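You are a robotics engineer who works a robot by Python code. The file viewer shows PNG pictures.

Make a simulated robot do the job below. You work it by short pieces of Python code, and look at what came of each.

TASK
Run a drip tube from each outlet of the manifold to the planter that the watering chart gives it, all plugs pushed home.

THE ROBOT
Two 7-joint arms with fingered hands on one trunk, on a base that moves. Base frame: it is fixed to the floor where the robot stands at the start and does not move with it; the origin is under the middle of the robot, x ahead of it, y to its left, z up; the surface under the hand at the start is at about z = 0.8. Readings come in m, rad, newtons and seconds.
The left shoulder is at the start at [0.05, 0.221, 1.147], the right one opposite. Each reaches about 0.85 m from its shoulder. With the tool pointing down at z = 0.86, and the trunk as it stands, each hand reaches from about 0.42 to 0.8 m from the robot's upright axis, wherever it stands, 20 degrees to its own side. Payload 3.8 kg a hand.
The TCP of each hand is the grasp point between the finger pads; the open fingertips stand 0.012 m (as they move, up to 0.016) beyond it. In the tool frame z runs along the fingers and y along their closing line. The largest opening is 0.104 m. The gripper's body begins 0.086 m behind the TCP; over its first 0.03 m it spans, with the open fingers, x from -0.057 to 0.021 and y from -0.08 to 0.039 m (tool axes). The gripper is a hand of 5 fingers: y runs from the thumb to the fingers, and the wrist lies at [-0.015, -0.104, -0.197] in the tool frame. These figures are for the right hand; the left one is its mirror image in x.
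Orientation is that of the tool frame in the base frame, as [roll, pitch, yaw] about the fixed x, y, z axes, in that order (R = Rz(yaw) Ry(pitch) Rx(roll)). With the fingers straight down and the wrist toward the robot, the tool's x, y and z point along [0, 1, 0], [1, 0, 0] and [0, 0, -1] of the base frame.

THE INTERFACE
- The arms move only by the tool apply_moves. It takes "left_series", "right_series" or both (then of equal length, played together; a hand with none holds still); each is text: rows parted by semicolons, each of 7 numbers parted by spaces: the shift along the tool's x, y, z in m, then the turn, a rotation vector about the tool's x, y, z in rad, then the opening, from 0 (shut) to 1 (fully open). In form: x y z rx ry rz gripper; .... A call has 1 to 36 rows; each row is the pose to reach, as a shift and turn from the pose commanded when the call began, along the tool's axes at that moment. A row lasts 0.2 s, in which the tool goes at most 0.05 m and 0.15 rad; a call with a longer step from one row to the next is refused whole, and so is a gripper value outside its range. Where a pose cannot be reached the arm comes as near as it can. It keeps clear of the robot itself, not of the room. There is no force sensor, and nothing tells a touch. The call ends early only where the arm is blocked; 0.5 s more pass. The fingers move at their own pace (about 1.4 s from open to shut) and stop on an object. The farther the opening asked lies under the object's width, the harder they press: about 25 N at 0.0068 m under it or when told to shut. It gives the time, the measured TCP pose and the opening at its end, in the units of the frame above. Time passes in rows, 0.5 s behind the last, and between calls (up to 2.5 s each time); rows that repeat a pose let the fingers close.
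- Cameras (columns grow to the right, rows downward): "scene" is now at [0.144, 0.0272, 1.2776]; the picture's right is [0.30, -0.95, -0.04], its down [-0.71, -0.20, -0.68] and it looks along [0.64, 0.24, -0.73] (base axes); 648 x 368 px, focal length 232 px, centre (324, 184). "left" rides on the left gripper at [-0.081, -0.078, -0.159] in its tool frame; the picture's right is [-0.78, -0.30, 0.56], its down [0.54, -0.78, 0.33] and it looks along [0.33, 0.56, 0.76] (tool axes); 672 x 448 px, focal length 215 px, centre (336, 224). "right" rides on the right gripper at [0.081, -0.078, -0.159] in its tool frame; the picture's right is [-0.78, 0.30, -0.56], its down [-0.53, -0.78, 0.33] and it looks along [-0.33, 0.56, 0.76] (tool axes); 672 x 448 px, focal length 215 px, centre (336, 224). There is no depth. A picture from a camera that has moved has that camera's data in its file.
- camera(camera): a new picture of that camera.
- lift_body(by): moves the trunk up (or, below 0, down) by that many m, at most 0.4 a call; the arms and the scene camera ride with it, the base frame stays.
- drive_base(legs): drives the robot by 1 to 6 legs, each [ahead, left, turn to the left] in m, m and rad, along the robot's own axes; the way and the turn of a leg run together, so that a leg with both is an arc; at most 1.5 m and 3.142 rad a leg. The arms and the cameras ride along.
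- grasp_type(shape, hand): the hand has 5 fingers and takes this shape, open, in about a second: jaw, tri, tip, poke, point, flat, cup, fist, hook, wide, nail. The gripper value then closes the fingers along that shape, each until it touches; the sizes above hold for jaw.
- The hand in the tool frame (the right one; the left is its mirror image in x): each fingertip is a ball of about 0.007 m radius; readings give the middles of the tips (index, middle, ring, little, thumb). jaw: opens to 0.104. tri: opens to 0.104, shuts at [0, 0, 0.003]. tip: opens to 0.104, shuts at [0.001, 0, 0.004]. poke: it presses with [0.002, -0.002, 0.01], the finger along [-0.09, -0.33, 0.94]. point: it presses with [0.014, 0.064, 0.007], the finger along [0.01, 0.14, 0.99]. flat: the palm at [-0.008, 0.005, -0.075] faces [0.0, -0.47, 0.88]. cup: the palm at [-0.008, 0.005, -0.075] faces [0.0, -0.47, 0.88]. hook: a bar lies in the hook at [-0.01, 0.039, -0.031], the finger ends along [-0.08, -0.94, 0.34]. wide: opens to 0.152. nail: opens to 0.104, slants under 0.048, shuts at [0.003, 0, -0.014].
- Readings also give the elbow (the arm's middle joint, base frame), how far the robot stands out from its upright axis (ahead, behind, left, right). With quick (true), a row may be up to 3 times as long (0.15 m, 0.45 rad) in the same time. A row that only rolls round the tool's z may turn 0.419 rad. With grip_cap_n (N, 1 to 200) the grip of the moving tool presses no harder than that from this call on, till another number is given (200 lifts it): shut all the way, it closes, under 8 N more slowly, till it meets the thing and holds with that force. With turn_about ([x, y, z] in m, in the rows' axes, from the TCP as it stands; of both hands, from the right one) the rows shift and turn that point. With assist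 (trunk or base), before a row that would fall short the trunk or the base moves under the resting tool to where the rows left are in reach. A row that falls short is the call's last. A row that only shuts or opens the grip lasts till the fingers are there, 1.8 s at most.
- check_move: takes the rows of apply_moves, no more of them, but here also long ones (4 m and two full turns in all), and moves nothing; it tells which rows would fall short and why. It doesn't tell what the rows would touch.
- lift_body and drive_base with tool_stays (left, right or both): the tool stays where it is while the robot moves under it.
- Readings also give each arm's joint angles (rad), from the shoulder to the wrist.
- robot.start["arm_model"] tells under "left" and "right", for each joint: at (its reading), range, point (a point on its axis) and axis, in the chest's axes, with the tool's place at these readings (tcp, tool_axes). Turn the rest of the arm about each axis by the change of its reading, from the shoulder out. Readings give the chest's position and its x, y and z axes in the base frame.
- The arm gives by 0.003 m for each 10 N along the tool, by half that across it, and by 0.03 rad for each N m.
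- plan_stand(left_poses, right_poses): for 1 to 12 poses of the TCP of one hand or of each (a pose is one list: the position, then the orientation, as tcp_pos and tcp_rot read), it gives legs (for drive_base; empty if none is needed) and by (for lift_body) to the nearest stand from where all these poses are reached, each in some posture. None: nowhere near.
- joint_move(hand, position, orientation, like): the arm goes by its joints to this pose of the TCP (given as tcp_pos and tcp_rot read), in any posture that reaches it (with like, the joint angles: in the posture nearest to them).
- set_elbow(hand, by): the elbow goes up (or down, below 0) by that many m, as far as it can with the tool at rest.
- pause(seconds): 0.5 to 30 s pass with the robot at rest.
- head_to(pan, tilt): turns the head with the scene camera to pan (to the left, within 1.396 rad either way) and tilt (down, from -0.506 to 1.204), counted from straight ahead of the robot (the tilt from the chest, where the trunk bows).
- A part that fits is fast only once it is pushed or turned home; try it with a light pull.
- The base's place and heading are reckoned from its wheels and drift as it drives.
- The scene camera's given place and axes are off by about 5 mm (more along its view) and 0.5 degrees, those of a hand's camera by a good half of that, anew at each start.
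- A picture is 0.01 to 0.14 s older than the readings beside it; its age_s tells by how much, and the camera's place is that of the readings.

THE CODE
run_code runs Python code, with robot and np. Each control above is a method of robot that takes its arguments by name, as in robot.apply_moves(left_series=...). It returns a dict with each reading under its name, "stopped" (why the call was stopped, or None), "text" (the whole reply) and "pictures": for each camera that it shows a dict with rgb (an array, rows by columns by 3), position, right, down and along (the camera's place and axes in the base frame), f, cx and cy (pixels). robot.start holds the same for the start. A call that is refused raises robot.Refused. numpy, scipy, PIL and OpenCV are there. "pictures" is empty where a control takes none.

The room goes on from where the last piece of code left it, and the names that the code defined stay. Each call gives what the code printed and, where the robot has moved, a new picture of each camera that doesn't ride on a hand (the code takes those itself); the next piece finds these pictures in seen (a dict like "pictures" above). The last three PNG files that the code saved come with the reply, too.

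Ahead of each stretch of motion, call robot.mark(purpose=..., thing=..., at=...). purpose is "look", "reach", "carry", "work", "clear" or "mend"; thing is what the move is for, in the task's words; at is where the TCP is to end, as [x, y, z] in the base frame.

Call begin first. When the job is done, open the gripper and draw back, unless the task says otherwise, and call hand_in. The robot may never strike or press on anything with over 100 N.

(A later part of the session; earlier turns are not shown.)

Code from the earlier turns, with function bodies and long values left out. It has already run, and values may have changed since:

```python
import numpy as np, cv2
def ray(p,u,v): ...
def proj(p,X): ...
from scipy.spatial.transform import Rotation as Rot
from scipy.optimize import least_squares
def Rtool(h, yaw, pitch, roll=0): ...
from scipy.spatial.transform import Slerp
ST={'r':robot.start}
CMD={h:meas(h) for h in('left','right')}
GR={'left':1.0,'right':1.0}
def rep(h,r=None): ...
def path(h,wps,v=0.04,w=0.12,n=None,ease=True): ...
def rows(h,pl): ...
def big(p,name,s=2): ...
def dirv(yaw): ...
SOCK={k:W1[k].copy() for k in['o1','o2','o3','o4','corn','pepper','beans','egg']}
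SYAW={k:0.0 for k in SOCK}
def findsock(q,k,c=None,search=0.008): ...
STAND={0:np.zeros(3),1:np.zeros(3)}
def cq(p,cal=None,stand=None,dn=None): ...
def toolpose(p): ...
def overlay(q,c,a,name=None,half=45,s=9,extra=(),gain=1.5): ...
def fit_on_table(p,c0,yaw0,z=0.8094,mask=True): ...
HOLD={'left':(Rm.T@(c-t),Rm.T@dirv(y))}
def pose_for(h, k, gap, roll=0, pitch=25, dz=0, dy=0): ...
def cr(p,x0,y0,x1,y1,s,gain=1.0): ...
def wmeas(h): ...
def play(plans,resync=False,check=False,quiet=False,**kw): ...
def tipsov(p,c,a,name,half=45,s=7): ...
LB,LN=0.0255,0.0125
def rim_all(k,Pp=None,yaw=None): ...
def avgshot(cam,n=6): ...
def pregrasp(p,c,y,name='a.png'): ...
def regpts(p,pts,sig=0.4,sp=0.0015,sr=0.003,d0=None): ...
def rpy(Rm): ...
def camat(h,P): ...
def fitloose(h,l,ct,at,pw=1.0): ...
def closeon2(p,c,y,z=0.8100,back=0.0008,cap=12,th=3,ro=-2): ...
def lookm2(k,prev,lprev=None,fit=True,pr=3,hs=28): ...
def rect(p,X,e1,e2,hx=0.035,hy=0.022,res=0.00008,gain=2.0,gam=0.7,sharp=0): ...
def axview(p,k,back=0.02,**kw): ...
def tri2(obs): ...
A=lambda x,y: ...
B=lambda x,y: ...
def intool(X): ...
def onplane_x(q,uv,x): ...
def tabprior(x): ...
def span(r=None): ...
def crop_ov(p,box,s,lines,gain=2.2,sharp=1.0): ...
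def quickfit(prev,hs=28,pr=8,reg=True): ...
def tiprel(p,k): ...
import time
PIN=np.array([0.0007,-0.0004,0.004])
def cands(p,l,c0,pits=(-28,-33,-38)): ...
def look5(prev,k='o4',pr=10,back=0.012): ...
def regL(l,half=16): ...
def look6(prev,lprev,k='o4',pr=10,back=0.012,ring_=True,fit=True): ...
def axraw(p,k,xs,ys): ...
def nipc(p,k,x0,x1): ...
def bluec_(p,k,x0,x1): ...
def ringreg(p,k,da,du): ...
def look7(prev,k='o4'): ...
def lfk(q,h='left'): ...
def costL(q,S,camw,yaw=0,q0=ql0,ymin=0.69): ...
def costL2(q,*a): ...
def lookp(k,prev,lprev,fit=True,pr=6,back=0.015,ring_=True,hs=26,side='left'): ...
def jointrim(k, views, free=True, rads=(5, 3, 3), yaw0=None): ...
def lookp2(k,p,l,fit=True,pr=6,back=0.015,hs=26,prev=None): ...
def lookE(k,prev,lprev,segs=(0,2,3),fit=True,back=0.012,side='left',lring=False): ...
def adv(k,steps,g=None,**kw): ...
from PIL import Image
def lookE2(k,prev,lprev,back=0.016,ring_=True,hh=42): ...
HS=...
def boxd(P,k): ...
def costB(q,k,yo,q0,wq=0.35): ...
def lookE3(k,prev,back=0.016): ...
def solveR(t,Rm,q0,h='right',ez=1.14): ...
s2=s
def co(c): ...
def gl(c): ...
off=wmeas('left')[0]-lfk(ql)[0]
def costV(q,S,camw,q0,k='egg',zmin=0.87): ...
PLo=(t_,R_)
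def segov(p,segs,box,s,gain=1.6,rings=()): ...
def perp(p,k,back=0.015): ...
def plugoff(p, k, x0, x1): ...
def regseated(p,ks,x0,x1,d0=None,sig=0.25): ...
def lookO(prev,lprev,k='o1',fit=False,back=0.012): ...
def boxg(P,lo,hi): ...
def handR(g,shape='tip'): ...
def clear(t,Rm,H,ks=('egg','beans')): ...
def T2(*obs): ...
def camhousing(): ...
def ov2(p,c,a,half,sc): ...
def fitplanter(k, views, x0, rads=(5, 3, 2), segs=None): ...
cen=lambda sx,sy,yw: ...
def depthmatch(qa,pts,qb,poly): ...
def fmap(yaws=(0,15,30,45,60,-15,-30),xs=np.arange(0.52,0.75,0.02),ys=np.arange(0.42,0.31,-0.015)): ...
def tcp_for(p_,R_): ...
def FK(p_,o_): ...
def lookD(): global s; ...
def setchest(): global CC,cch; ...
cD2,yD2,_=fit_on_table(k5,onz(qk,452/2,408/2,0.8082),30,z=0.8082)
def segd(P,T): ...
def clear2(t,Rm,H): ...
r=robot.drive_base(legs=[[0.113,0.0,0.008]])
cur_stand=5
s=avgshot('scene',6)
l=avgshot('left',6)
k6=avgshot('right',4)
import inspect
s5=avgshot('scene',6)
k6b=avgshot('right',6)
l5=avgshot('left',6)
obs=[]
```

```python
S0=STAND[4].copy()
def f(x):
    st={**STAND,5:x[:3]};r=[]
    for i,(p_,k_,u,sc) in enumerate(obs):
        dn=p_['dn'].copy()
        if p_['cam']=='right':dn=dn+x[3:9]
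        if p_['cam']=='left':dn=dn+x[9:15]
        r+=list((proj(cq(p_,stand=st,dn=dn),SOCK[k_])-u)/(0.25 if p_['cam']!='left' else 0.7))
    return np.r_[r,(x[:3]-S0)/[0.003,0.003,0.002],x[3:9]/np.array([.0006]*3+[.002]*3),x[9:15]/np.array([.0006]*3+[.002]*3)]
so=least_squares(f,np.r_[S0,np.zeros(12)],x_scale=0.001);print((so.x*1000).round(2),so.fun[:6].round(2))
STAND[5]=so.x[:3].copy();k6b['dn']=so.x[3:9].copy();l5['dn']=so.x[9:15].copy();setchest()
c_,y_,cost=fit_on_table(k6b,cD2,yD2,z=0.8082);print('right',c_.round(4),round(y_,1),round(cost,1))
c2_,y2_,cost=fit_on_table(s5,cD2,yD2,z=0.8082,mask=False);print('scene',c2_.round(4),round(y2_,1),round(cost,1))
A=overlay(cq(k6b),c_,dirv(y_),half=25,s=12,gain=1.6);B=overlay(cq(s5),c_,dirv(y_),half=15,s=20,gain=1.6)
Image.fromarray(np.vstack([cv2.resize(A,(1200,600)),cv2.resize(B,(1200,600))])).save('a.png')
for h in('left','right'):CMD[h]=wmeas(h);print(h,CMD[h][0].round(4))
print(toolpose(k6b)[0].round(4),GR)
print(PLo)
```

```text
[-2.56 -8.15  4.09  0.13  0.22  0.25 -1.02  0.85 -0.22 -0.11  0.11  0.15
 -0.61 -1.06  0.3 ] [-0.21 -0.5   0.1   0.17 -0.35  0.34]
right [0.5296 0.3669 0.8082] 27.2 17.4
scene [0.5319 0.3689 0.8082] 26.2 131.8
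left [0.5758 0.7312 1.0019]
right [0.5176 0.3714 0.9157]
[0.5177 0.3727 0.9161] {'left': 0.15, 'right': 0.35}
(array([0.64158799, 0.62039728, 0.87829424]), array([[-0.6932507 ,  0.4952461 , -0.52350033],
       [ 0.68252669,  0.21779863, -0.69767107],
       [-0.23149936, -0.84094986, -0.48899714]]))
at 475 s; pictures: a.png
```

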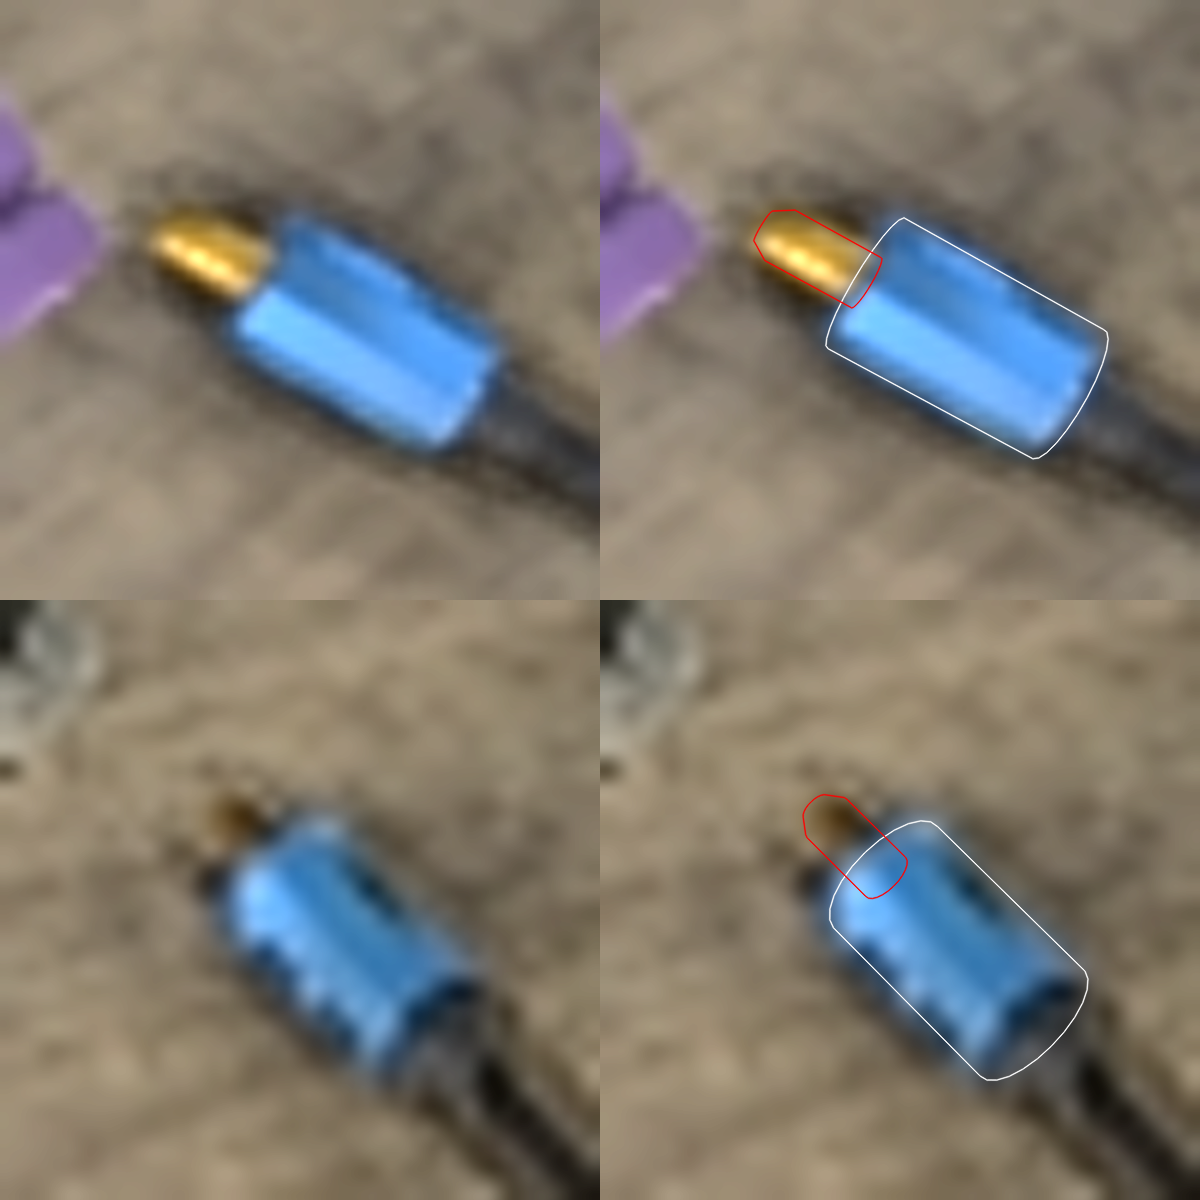

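```python
ql=np.array(ST['r']['left_joint angles']);t_,R_,js=lfk(ql);print((wmeas('left')[0]-t_).round(4),off)
off=wmeas('left')[0]-t_
H3=handR(0.15,'tri')
RP=[]
for pit in (3,13):
    R_=Rtool('right',0,pit,7);t_=SOCK['o1']-[0.03,0,0]-R_@PIN;P=t_+H3[:,:3]@R_.T;RP+=[P[18],P[17],P[16]]
    qr,e,js=solveR(t_,R_,np.array(ST['r']['right_joint angles']));print(qr.round(2),round(e,4),[j.round(2).tolist() for j in js[3:]],clear2(t_,R_,H3))
RP=np.array(RP);print(RP.round(3))
cands=[]
for camw in ([0.70,0.62,0.97],[0.70,0.66,1.0],[0.71,0.68,0.96],[0.72,0.64,1.03],[0.70,0.70,0.93]):
    so=least_squares(costV,ql,args=(SOCK['o1'],np.array(camw),ql));t_,R_,js=lfk(so.x);t_=t_+off;cam=camat('left',(t_,R_));v=SOCK['o1']-cam['position']
    P=t_+HS[:,:3]@R_.T
    print(round(so.cost,2),so.x.round(2),'tcp',t_.round(3),'cam',cam['position'].round(3),'uv',proj(cam,SOCK['o1']).round(),'angle',np.degrees(np.arctan2(-v[1],-v[2])).round(),'dist',np.linalg.norm(v).round(3),'egg',(boxd(P,'egg')-HS[:,3]).min().round(3),'elb',js[3].round(2));cands.append((t_,R_))
```

```text
[-0.0007 -0.0013  0.0009] [ 0.00052591 -0.00017701 -0.00126444]
[ 1.62 -0.33 -1.9   0.19 -1.76  1.65 -1.01] 0.0004 [[0.42, 0.32, 1.11], [0.53, 0.34, 1.1], [0.72, 0.45, 1.07], [0.72, 0.43, 1.02]] {'egg': 41, 'beans': 99, 'man': 13, 'o2': 6, 'wall': 11, 'o2t': 16}
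[ 1.75 -0.07 -1.99  0.8  -1.74  1.58 -0.59] 0.0 [[0.45, 0.24, 1.14], [0.54, 0.3, 1.12], [0.69, 0.46, 1.06], [0.7, 0.43, 1.01]] {'egg': 31, 'beans': 89, 'man': 16, 'o2': 5, 'wall': 44, 'o2t': 15}
[[0.825 0.441 1.045]
 [0.721 0.455 1.066]
 [0.724 0.432 1.016]
 [0.792 0.44  1.055]
 [0.687 0.456 1.059]
 [0.698 0.433 1.01 ]]
0.89 [ 1.59  1.   -1.77  1.36 -0.68  1.42 -2.03] tcp [0.567 0.604 0.9  ] cam [0.704 0.697 0.993] uv [601.  69.] angle 67.0 dist 0.357 egg 0.024 elb [0.34 0.87 1.11]
0.11 [ 1.63  1.01 -1.78  1.4  -0.79  1.36 -2.04] tcp [0.573 0.605 0.894] cam [0.701 0.684 1.01 ] uv [600.  70.] angle 63.0 dist 0.353 egg 0.024 elb [0.34 0.87 1.12]
0.18 [ 1.52  0.96 -1.75  1.25 -0.54  1.53 -2.02] tcp [0.566 0.605 0.909] cam [0.711 0.712 0.969] uv [600.  70.] angle 71.0 dist 0.361 egg 0.024 elb [0.34 0.86 1.1 ]
0.02 [ 1.68  0.88 -1.78  1.31 -1.01  1.35 -2.15] tcp [0.612 0.608 0.88 ] cam [0.72  0.643 1.032] uv [600.  70.] angle 56.0 dist 0.325 egg 0.025 elb [0.37 0.84 1.13]
0.17 [ 1.54  0.97 -1.88  1.23 -0.26  1.6  -1.95] tcp [0.559 0.605 0.93 ] cam [0.701 0.731 0.934] uv [600.  70.] angle 77.0 dist 0.372 egg 0.024 elb [0.34 0.86 1.1 ]
at 475 s; pictures: none, as the robot has not moved
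```

```python
cD2=np.array([0.5303,0.3673,0.8082]);yD2=27.0
PLo=cands[2]
Rg=Rtool('right',yD2,3,-2);tg=cD2-0.001*dirv(yD2);tg[2]=0.8148
t,Rm=CMD['right']
pR=path('right',[(tg+[-0.004,0.0,0.04],Rtool('right',yD2,3,-1),0.28),(tg,Rg,0.24)],v=0.02)
tl,Rl=CMD['left'];sl=Slerp([0,1],Rot.from_matrix([Rl,PLo[1]]))
pL=path('left',[(np.array([0.57,0.655,0.95]),sl(0.6).as_matrix()),(PLo[0],PLo[1],0.1)],v=0.03,w=0.12)
n=max(len(pR),len(pL));print(len(pR),len(pL))
pR=path('right',[(tg+[-0.004,0.0,0.04],Rtool('right',yD2,3,-1),0.28),(tg,Rg,0.24)],n=n)
pL=path('left',[(np.array([0.57,0.655,0.95]),sl(0.6).as_matrix()),(PLo[0],PLo[1],0.1)],n=n)
print([clear(p_,R_,handR(g_,'tri'))['egg'] for p_,R_,g_ in pR]);print([clear(p_,R_,handR(g_,'tri'))['beans'] for p_,R_,g_ in pR])
print('L egg',[round(float((boxd(p+HS[:,:3]@R.T,'egg')-HS[:,3]).min()*1000)) for p,R,g in pL])
print('L-R',[round(float((np.linalg.norm((p+handR(g,'tri')[:,:3]@R.T)[:,None]-(p2_+HS[:,:3]@R2.T)[None],axis=2)-handR(g,'tri')[:,3][:,None]-HS[:,3][None]).min()*1000)) for (p,R,g),(p2_,R2,_) in zip(pR,pL)])
print((PLo[0]+HS[:,:3]@PLo[1].T).round(3))
print(robot.check_move(left_series=rows('left',pL),right_series=rows('right',pR))['text'][:600])
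```

```text
8 10
[(43, 6), (42, 6), (39, 7), (37, 8), (33, 8), (31, 8), (30, 8), (29, 8), (28, 8), (28, 8)]
[(36, 20), (35, 20), (35, 20), (33, 12), (27, 12), (25, 12), (26, 12), (26, 12), (26, 12), (26, 12)]
L egg [162, 148, 129, 111, 92, 74, 57, 41, 30, 24]
L-R [220, 209, 194, 179, 165, 150, 135, 120, 110, 105]
[[0.565 0.601 0.902]
 [0.565 0.603 0.916]
 [0.58  0.615 0.885]
 [0.594 0.63  0.87 ]
 [0.617 0.669 0.87 ]
 [0.575 0.623 0.927]
 [0.586 0.644 0.939]
 [0.6   0.672 0.945]
 [0.576 0.642 0.889]
 [0.567 0.657 0.892]
 [0.556 0.669 0.896]
 [0.605 0.711 0.915]
 [0.647 0.798 0.987]
 [0.713 0.717 0.971]]
every row is in reach
left fingertips at the last pose, as now bent (base frame): [[0.571, 0.604, 0.895], [0.586, 0.656, 0.905], [0.577, 0.672, 0.907], [0.57, 0.682, 0.907], [0.571, 0.61, 0.924]]
right fingertips at the last pose, as now bent (base frame): [[0.554, 0.355, 0.812], [0.539, 0.346, 0.811], [0.505, 0.369, 0.868], [0.495, 0.365, 0.874], [0.522, 0.396, 0.811]]
at 475 s; pictures: scene
```

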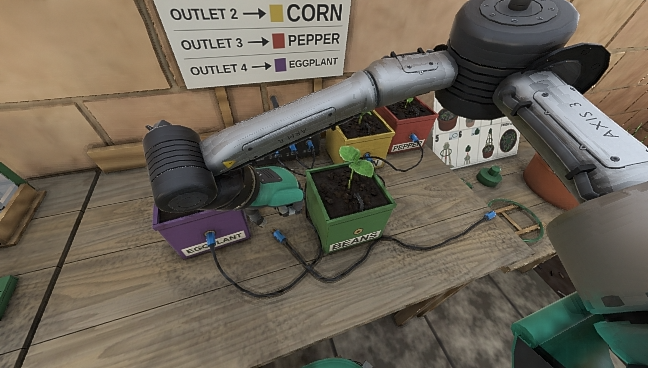

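```python
def tri2(pa,ua,pb,ub):
    o1,d1=ray(cq(pa),*ua);o2,d2=ray(cq(pb),*ub);A=np.c_[d1,-d2];s=np.linalg.lstsq(A,o2-o1,rcond=None)[0];return ((o1+d1*s[0]+o2+d2*s[1])/2).round(3),round(float(np.linalg.norm(o1+d1*s[0]-o2-d2*s[1])),4)
print(tri2(k6b,(194,191),l5,(542.5,288)),tri2(k6b,(194,191),l5,(563,269)),tri2(k6b,(75,214),l5,(542.5,288)),tri2(k6b,(75,214),l5,(563,269)),tri2(k6b,(56,208),l5,(520,252)))
Image.fromarray(cr(l5,400,170,600,320,6,1.5)).save('a.png')
P=tg+handR(0.24,'tri')[:,:3]@Rg.T;print(P[16:19].round(3))
```

```text
(array([0.587, 0.455, 0.958]), 0.027) (array([0.605, 0.444, 0.951]), 0.0032) (array([0.589, 0.49 , 0.978]), 0.0138) (array([0.604, 0.485, 0.977]), 0.0139) (array([0.617, 0.495, 0.942]), 0.0052)
[[0.473 0.428 0.961]
 [0.457 0.454 1.007]
 [0.556 0.486 0.988]]
at 475 s; pictures: a.png
```

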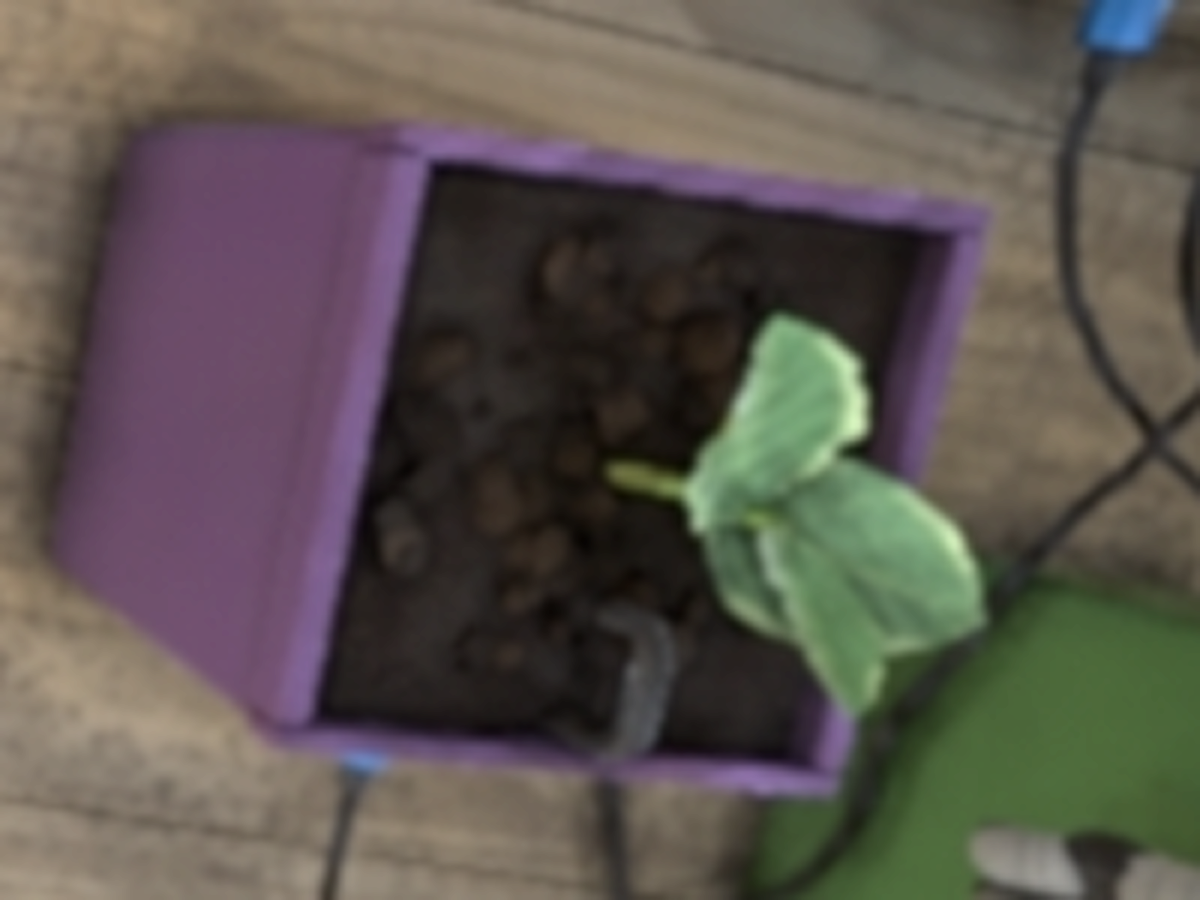

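```python
robot.mark(purpose='reach',thing='plug of the last tube, for outlet 1',at=tg.tolist())
play({'right':pR,'left':pL})
time.sleep(3)
k7=avgshot('right',2);k7=avgshot('right',5);k7['dn']=k6b['dn'].copy();big(k7,'a.png')
l7=avgshot('left',10);l7['dn']=np.zeros(6);big(l7,'c.png')
c,y=pregrasp(k7,cD2,yD2,name='b.png')
```

```text
right 10 rows; err mm [0.6 0.3 0.9] deg [ 0.14  0.03 -0.22]
right t 477.1 stopped None pos [0.5341 0.3731 0.8157] gap 0.0263 elbow [0.4524, 0.171, 1.1659] q [1.861, 0.182, -2.087, 1.866, -1.855, 1.684, -0.311]
   tips [[0.0083, 0.0201, 0.0033], [-0.0089, 0.0207, 0.0038], [-0.0251, -0.0073, -0.0559], [-0.0352, -0.0076, -0.0624], [-0.0006, -0.0208, 0.0027]] chest [0.1248, 0.4231, 1.1473] base [0.1099, 0.4201, 0.0]
left 10 rows; err mm [ 0.6  0.5 -0.1] deg [0.01 0.08 0.06]
left t 477.1 stopped None pos [0.5722 0.6111 0.9089] gap 0.0121 elbow [0.3503, 0.868, 1.1091] q [1.587, 0.96, -1.84, 1.258, -0.496, 1.511, -2.039]
   tips [[-0.0015, 0.0117, 0.004], [0.0096, -0.0023, -0.0467], [0.0252, -0.0074, -0.0563], [0.0362, -0.0079, -0.0625], [-0.0003, -0.0116, 0.0025]] chest [0.1248, 0.4231, 1.1473] base [0.1099, 0.4201, 0.0]
tcp [0.5301 0.3691 0.8155] read [0.5341, 0.3731, 0.8157] plug [0.5324 0.3708 0.8082] 35.6 749.1 rel (fwd,left) 2.8 0.0 tool yaw 26.9 tips z [np.float64(0.8133), np.float64(0.812), np.float64(0.8121)]
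crop origin [273 213]
at 477 s; pictures: scene, a.png, c.png, b.png
```

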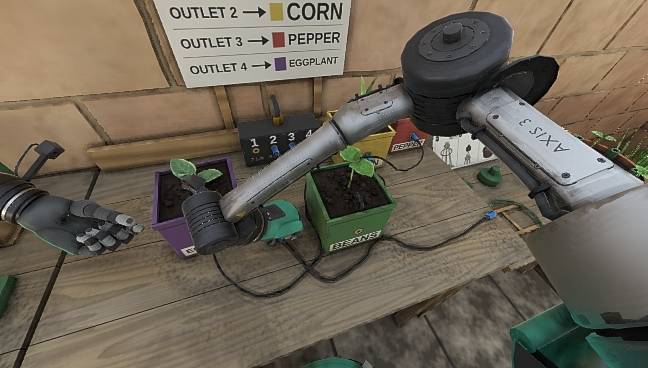

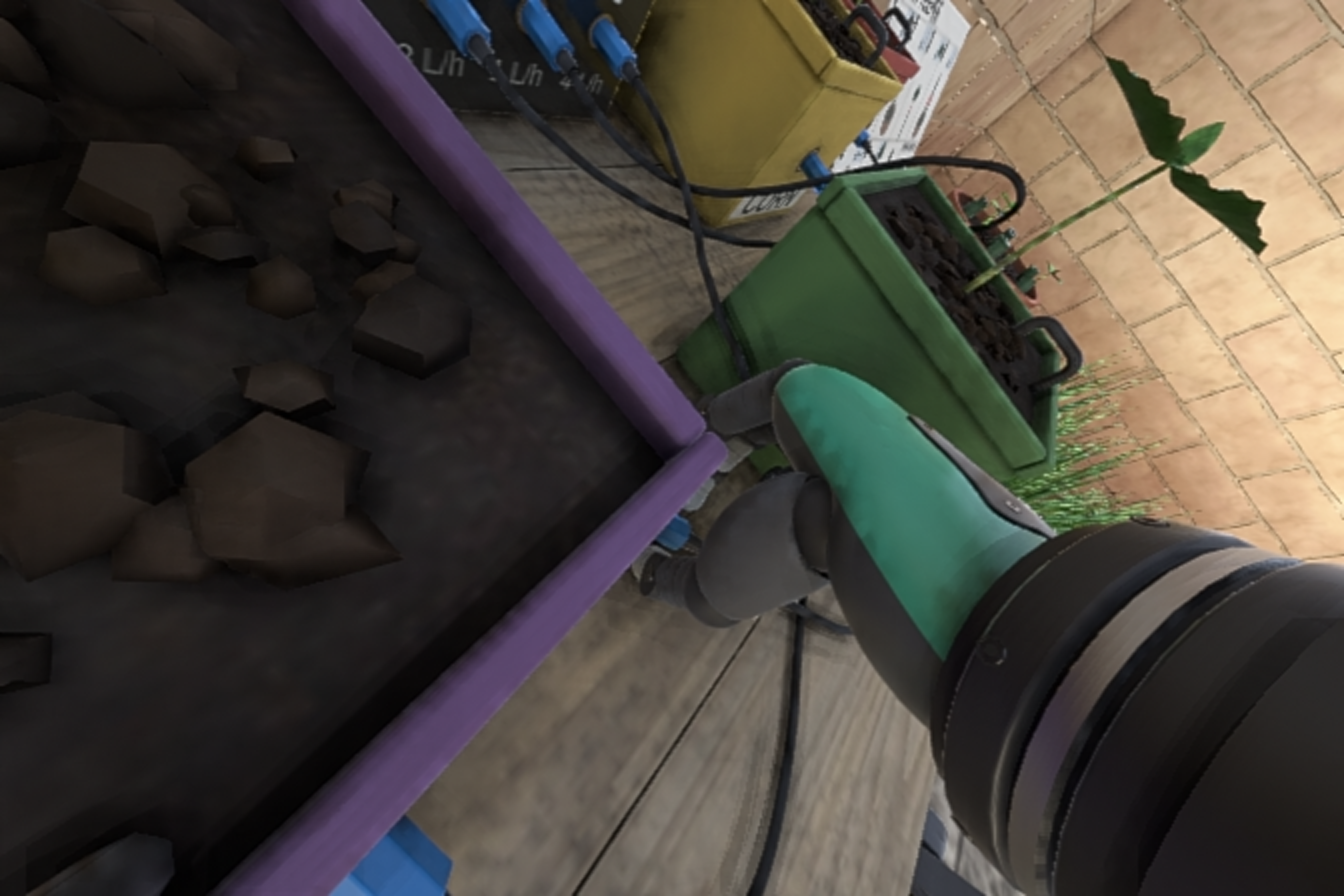

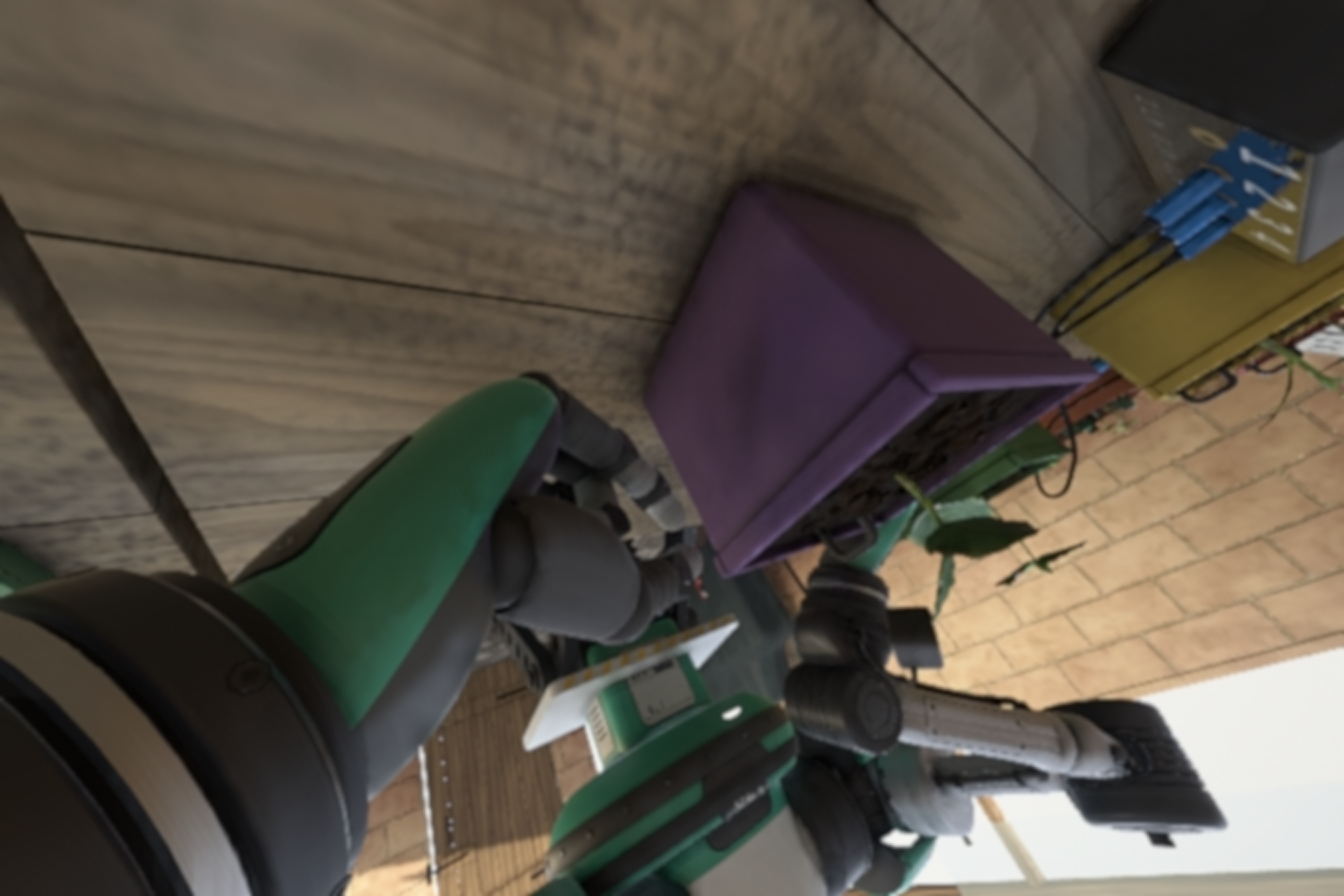

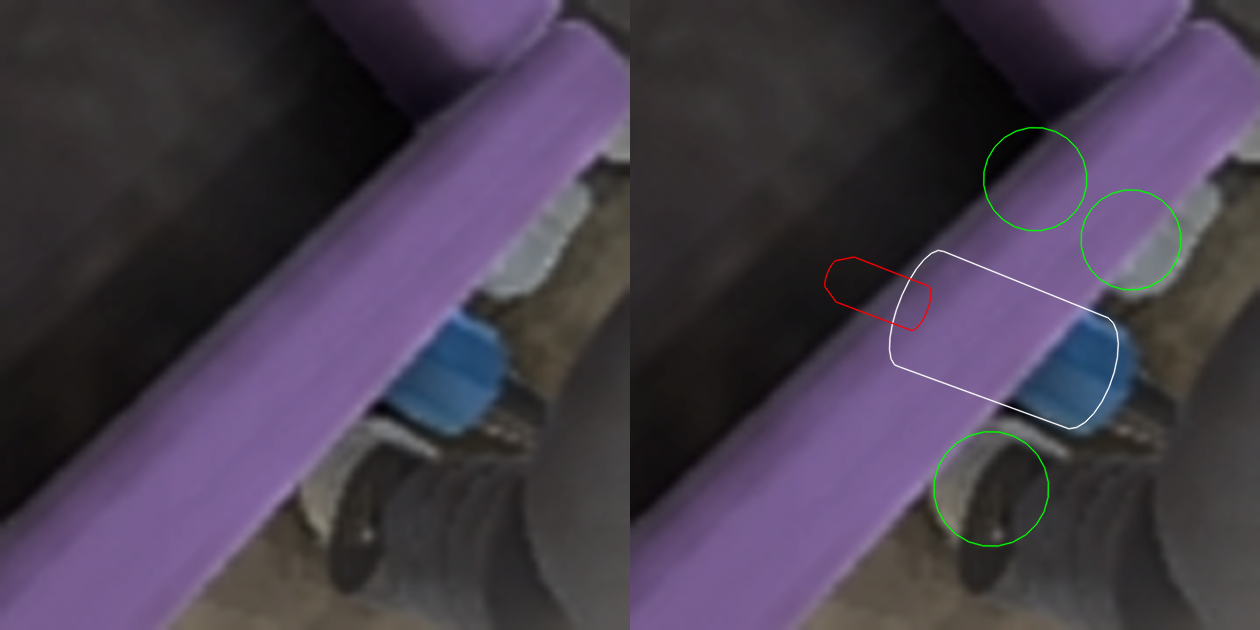

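```python
tipsov(k7,cD2,dirv(yD2),'b.png')
o=findsock(cq(l7),'o1',search=0.008);print(o[0],o[1],(o[3]-SOCK['o1'])*1000)
for k_ in ('o2','o3','o4'):print(k_,plugoff(l7,k_,-24,-17))
Image.fromarray(segov(l7,[(SOCK[k_],SOCK[k_]-dirv(0)*0.026) for k_ in('o2','o3','o4')],(540,40,660,150),10,rings=('o1',))).save('a.png')
```

```text
crop origin [278 212]
[603.57701582  69.05308929] 0.8520141243934631 [ 0.    4.25 -0.5 ]
o2 (np.float64(1.099999999999957), np.float64(17.799999999999937))
o3 (np.float64(1.5999999999999552), np.float64(16.79999999999994))
o4 (np.float64(-1.9500000000000322), np.float64(15.899999999999944))
at 477 s; pictures: b.png, a.png
```

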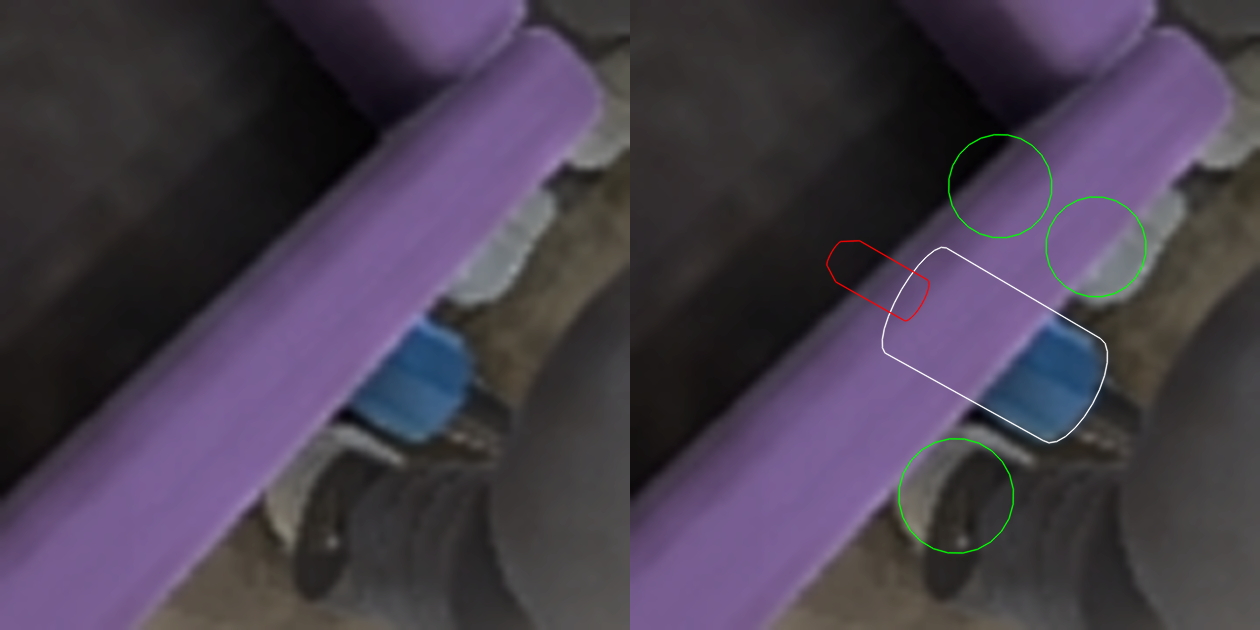

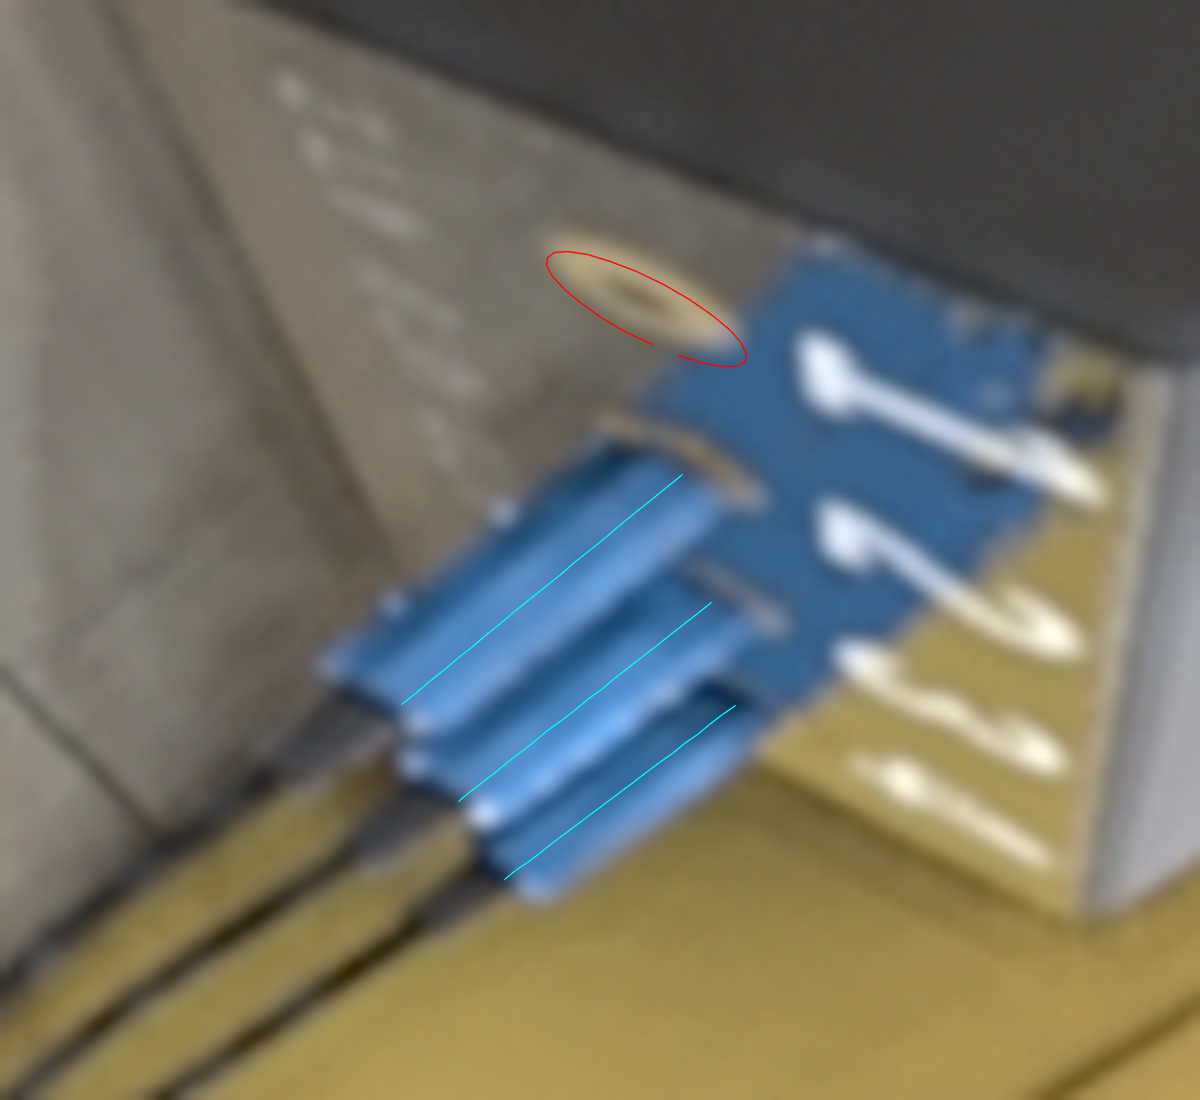

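```python
regpts(l7,[(SOCK['o1'],o[0])],sig=0.2)
cD2=np.array([0.5303,0.3673,0.8082])+0.0004*dirv(27)+0.0002*dirv(117)
k8=closeon2(k7,cD2,27.0,z=0.8100,back=0.001,cap=4,ro=-2.5)
time.sleep(2)
k8=avgshot('right',4);k8['dn']=k7['dn'].copy()
tipsov(k8,cD2,dirv(27),'b.png');print('span',span());t,Rm=toolpose(k8);tp=np.array(ST['r']['right_fingertips']);print(t.round(4),[(t+Rm@tp[i]).round(4) for i in(0,1,4)])
```

```text
dn [ 0.6  1.1  0.1 -1.   0.4  1.5] [0.01 0.02]
right 4 rows; err mm [-1.1 -0.6  1.8] deg [0.25 0.02 0.33]
right t 479.2 stopped None pos [0.5327 0.3726 0.8118] gap 0.0153 elbow [0.4528, 0.1733, 1.1656] q [1.857, 0.18, -2.098, 1.871, -1.868, 1.682, -0.309]
   tips [[0.0082, 0.0132, 0.0039], [-0.0089, 0.0126, 0.003], [-0.0249, -0.0062, -0.0623], [-0.0374, -0.0064, -0.0675], [0.001, -0.0138, 0.0016]] chest [0.1237, 0.4229, 1.1466] base [0.11, 0.42, 0.0]
crop origin [278 211]
span 0.027
[0.5295 0.3676 0.8104] [array([0.543 , 0.3596, 0.8075]), array([0.5275, 0.3523, 0.8074]), array([0.5241, 0.3803, 0.8082])]
at 479 s; pictures: scene, b.png
```

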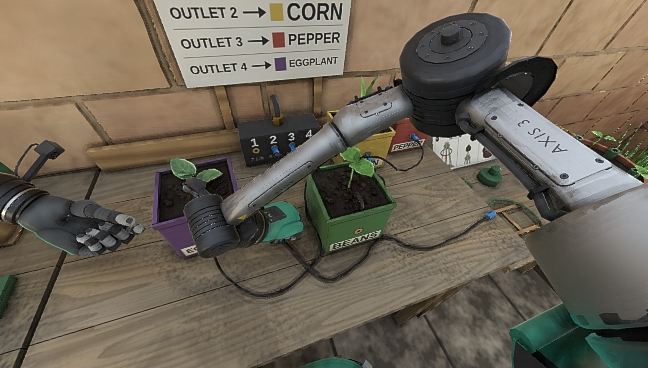

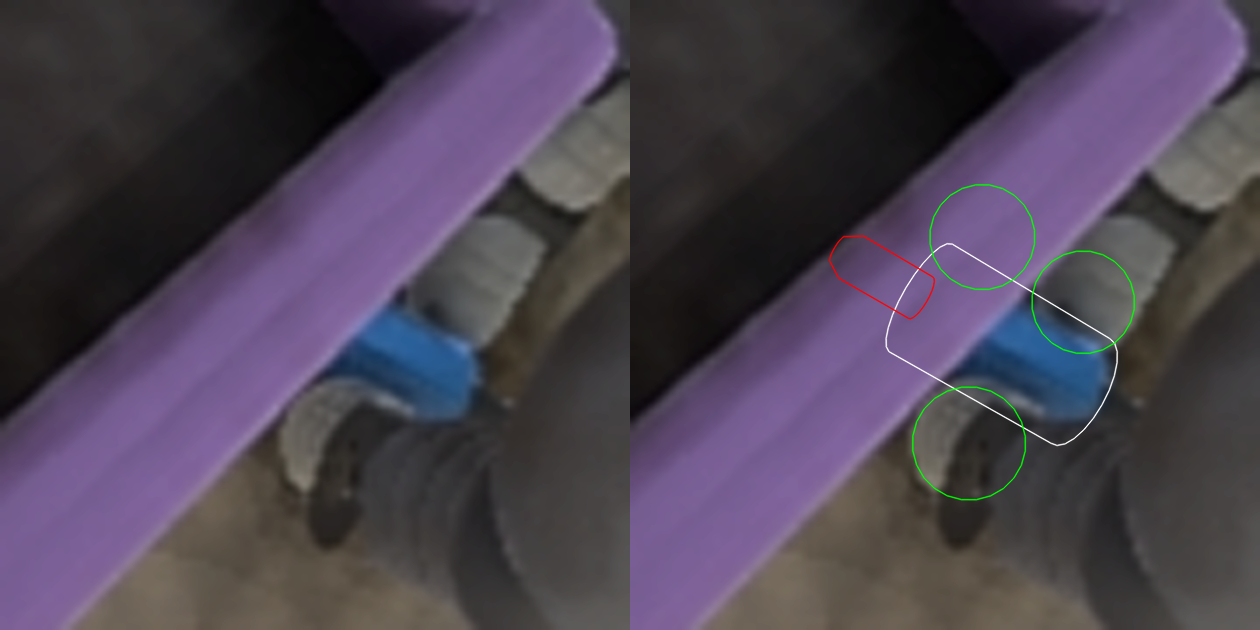

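```python
t,Rm=toolpose(k8);cP=cD2+0.0006*dirv(27)
HOLD['right']=(Rm.T@(cP-t),Rm.T@dirv(26));print(HOLD['right'])
def byplug(c,yaw,pit,roll):
    R_=Rtool('right',yaw,pit,roll);return (np.array(c)-R_@HOLD['right'][0],R_)
def bytip(k,gap,yaw,pit,roll,dy=0,dz=0):
    R_=Rtool('right',yaw,pit,roll);return (SOCK[k]-dirv(SYAW[k])*gap+[0,dy,dz]-R_@(HOLD['right'][0]+HOLD['right'][1]*(LB/2+LN)),R_)
To=bytip('o1',0.008,4,12,7,dz=0.0005)
CMD['right']=wmeas('right')
wp=[byplug([0.555,0.366,0.820],18,5,4),byplug([0.62,0.360,0.830],10,8,8),byplug([0.69,0.369,0.843],6,11,8),To]
pR=path('right',wp,v=0.024,w=0.12);print(len(pR))
H3=handR(0.13,'tri')
for p_,R_,g_ in pR:print(p_.round(3),clear2(p_,R_,H3),(p_+R_@H3[18,:3]).round(3))
a=To[1]@HOLD['right'][1];print(np.degrees(np.arctan2(a[1],a[0])),np.degrees(np.arcsin(a[2])))
print(robot.check_move(right_series=rows('right',pR))['text'][:600])
```

```text
(array([0.00150429, 0.00034676, 0.0022571 ]), array([0.99820699, 0.02211446, 0.05562161]))
12
[0.533 0.367 0.814] {'egg': 24, 'beans': 26, 'man': 212, 'o2': 154, 'wall': 274, 'o2t': 117} [0.562 0.482 0.99 ]
[0.543 0.366 0.819] {'egg': 14, 'beans': 24, 'man': 203, 'o2': 146, 'wall': 255, 'o2t': 108} [0.581 0.47  0.999]
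[0.56  0.365 0.824] {'egg': 1, 'beans': 23, 'man': 186, 'o2': 132, 'wall': 230, 'o2t': 95} [0.606 0.456 1.009]
[0.582 0.363 0.827] {'egg': 4, 'beans': 21, 'man': 168, 'o2': 113, 'wall': 206, 'o2t': 77} [0.63  0.446 1.016]
[0.606 0.36  0.83 ] {'egg': 12, 'beans': 19, 'man': 148, 'o2': 91, 'wall': 180, 'o2t': 58} [0.656 0.436 1.022]
[0.629 0.36  0.834] {'egg': 17, 'beans': 20, 'man': 128, 'o2': 70, 'wall': 157, 'o2t': 43} [0.679 0.431 1.027]
[0.651 0.363 0.838] {'egg': 17, 'beans': 23, 'man': 108, 'o2': 50, 'wall': 136, 'o2t': 33} [0.7   0.432 1.032]
[0.673 0.367 0.842] {'egg': 15, 'beans': 32, 'man': 87, 'o2': 32, 'wall': 116, 'o2t': 28} [0.72  0.434 1.038]
[0.696 0.37  0.846] {'egg': 13, 'beans': 47, 'man': 65, 'o2': 11, 'wall': 95, 'o2t': 23} [0.741 0.437 1.042]
[0.718 0.373 0.85 ] {'egg': 13, 'beans': 65, 'man': 43, 'o2': 1, 'wall': 73, 'o2t': 12} [0.763 0.44  1.046]
[0.735 0.375 0.853] {'egg': 22, 'beans': 80, 'man': 26, 'o2': 2, 'wall': 56, 'o2t': 12} [0.78  0.442 1.048]
[0.743 0.376 0.854] {'egg': 27, 'beans': 87, 'man': 18, 'o2': 3, 'wall': 49, 'o2t': 13} [0.787 0.443 1.049]
1.6460785026571902 8.586145955258349
every row is in reach
right fingertips at the last pose, as now bent (base frame): [[0.757, 0.367, 0.847], [0.74, 0.366, 0.845], [0.71, 0.376, 0.907], [0.697, 0.376, 0.91], [0.748, 0.393, 0.851]]
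at 479 s; pictures: scene
```

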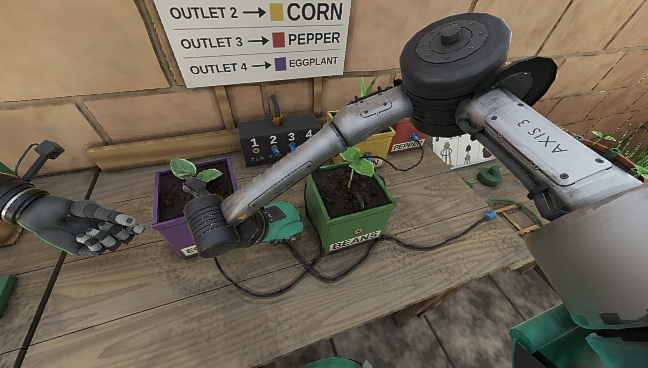

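```python
for x,z,yaw,pit in((0.545,0.818,20,4),(0.56,0.822,17,5),(0.58,0.825,14,6),(0.62,0.83,10,8),(0.66,0.838,8,10),(0.69,0.845,6,11),(0.72,0.851,5,12),(0.745,0.852,4,12)):
    best=[]
    for ro in (0,4,8,12):
        o=[(min(v for k_,v in clear2(*byplug([x,y,z],yaw,pit,ro),H3).items() if k_ in('egg','beans','o2','o2t')),round(y,3)) for y in np.arange(0.34,0.386,0.003)]
        best.append((ro,max(o)))
    print(x,best)
print(clear(*To,H3))
```

```text
0.545 [(0, (15, np.float64(0.355))), (4, (14, np.float64(0.361))), (8, (16, np.float64(0.364))), (12, (16, np.float64(0.37)))]
0.56 [(0, (9, np.float64(0.346))), (4, (10, np.float64(0.352))), (8, (11, np.float64(0.358))), (12, (13, np.float64(0.367)))]
0.58 [(0, (8, np.float64(0.343))), (4, (9, np.float64(0.352))), (8, (12, np.float64(0.358))), (12, (15, np.float64(0.364)))]
0.62 [(0, (11, np.float64(0.343))), (4, (13, np.float64(0.352))), (8, (17, np.float64(0.358))), (12, (18, np.float64(0.364)))]
0.66 [(0, (16, np.float64(0.346))), (4, (18, np.float64(0.355))), (8, (20, np.float64(0.361))), (12, (20, np.float64(0.364)))]
0.69 [(0, (16, np.float64(0.355))), (4, (17, np.float64(0.358))), (8, (17, np.float64(0.364))), (12, (17, np.float64(0.37)))]
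0.72 [(0, (5, np.float64(0.373))), (4, (6, np.float64(0.376))), (8, (7, np.float64(0.379))), (12, (9, np.float64(0.382)))]
0.745 [(0, (15, np.float64(0.385))), (4, (13, np.float64(0.385))), (8, (12, np.float64(0.385))), (12, (11, np.float64(0.385)))]
{'egg': (27, 8), 'beans': (87, 12), 'man': (18, 0), 'o2': (3, 20), 'wall': (49, 18)}
at 479 s; pictures: none, as the robot has not moved
```

```python
To=bytip('o1',0.008,4,12,6,dz=0.0005)
wp=[byplug([0.539,0.363,0.817],23,4,2),byplug([0.565,0.3565,0.824],16,5,7.5),byplug([0.62,0.358,0.831],10,8,8),byplug([0.69,0.368,0.845],6,11,7.5),To]
pR=path('right',wp,v=0.026,w=0.10);print(len(pR))
cl=[clear2(p_,R_,H3) for p_,R_,g_ in pR]
for k_ in('egg','beans','o2t'):print(k_,[c[k_] for c in cl])
assert min(c['egg'] for c in cl)>=8
robot.mark(purpose='carry',thing='plug of the last tube to outlet 1',at=To[0].tolist())
play({'right':pR},check=True)
time.sleep(3.5)
m1=avgshot('right',2);m1=avgshot('right',5);lm1=avgshot('left',12);m1['dn']=k6b['dn'].copy();lm1['dn']=l7['dn'].copy()
big(m1,'a.png');print('span',span())
Image.fromarray(np.vstack([axview(lm1,'o1',back=0.02,sharp=1.0,gain=1.9,hx=0.032,hy=0.016,res=0.00005),axview(m1,'o1',back=0.02,gain=1.5,hx=0.032,hy=0.016,res=0.00005)])).save('b.png')
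```

```text
12
egg [27, 21, 12, 13, 15, 18, 19, 16, 13, 12, 21, 27]
beans [24, 20, 14, 12, 14, 17, 21, 29, 44, 64, 80, 88]
o2t [118, 110, 97, 81, 64, 48, 35, 29, 23, 13, 13, 13]
right 12 rows; err mm [-0.2 -1.4 -1.9] deg [-0.18 -0.22  0.04]
right t 482.2 stopped None pos [0.7467 0.3792 0.8518] gap 0.0134 elbow [0.456, 0.2415, 1.1354] q [1.742, -0.047, -1.979, 0.848, -1.782, 1.571, -0.635]
   tips [[0.0089, 0.013, 0.0032], [-0.0096, 0.0117, 0.0024], [-0.0249, -0.0062, -0.0623], [-0.0374, -0.0064, -0.0675], [0.0012, -0.0139, 0.003]] chest [0.1242, 0.422, 1.1466] base [0.11, 0.42, 0.0]
span 0.0269
left perp [-0.    -0.32   0.947]
right perp [-0.    -0.938  0.347]
at 485 s; pictures: scene, a.png, b.png
```

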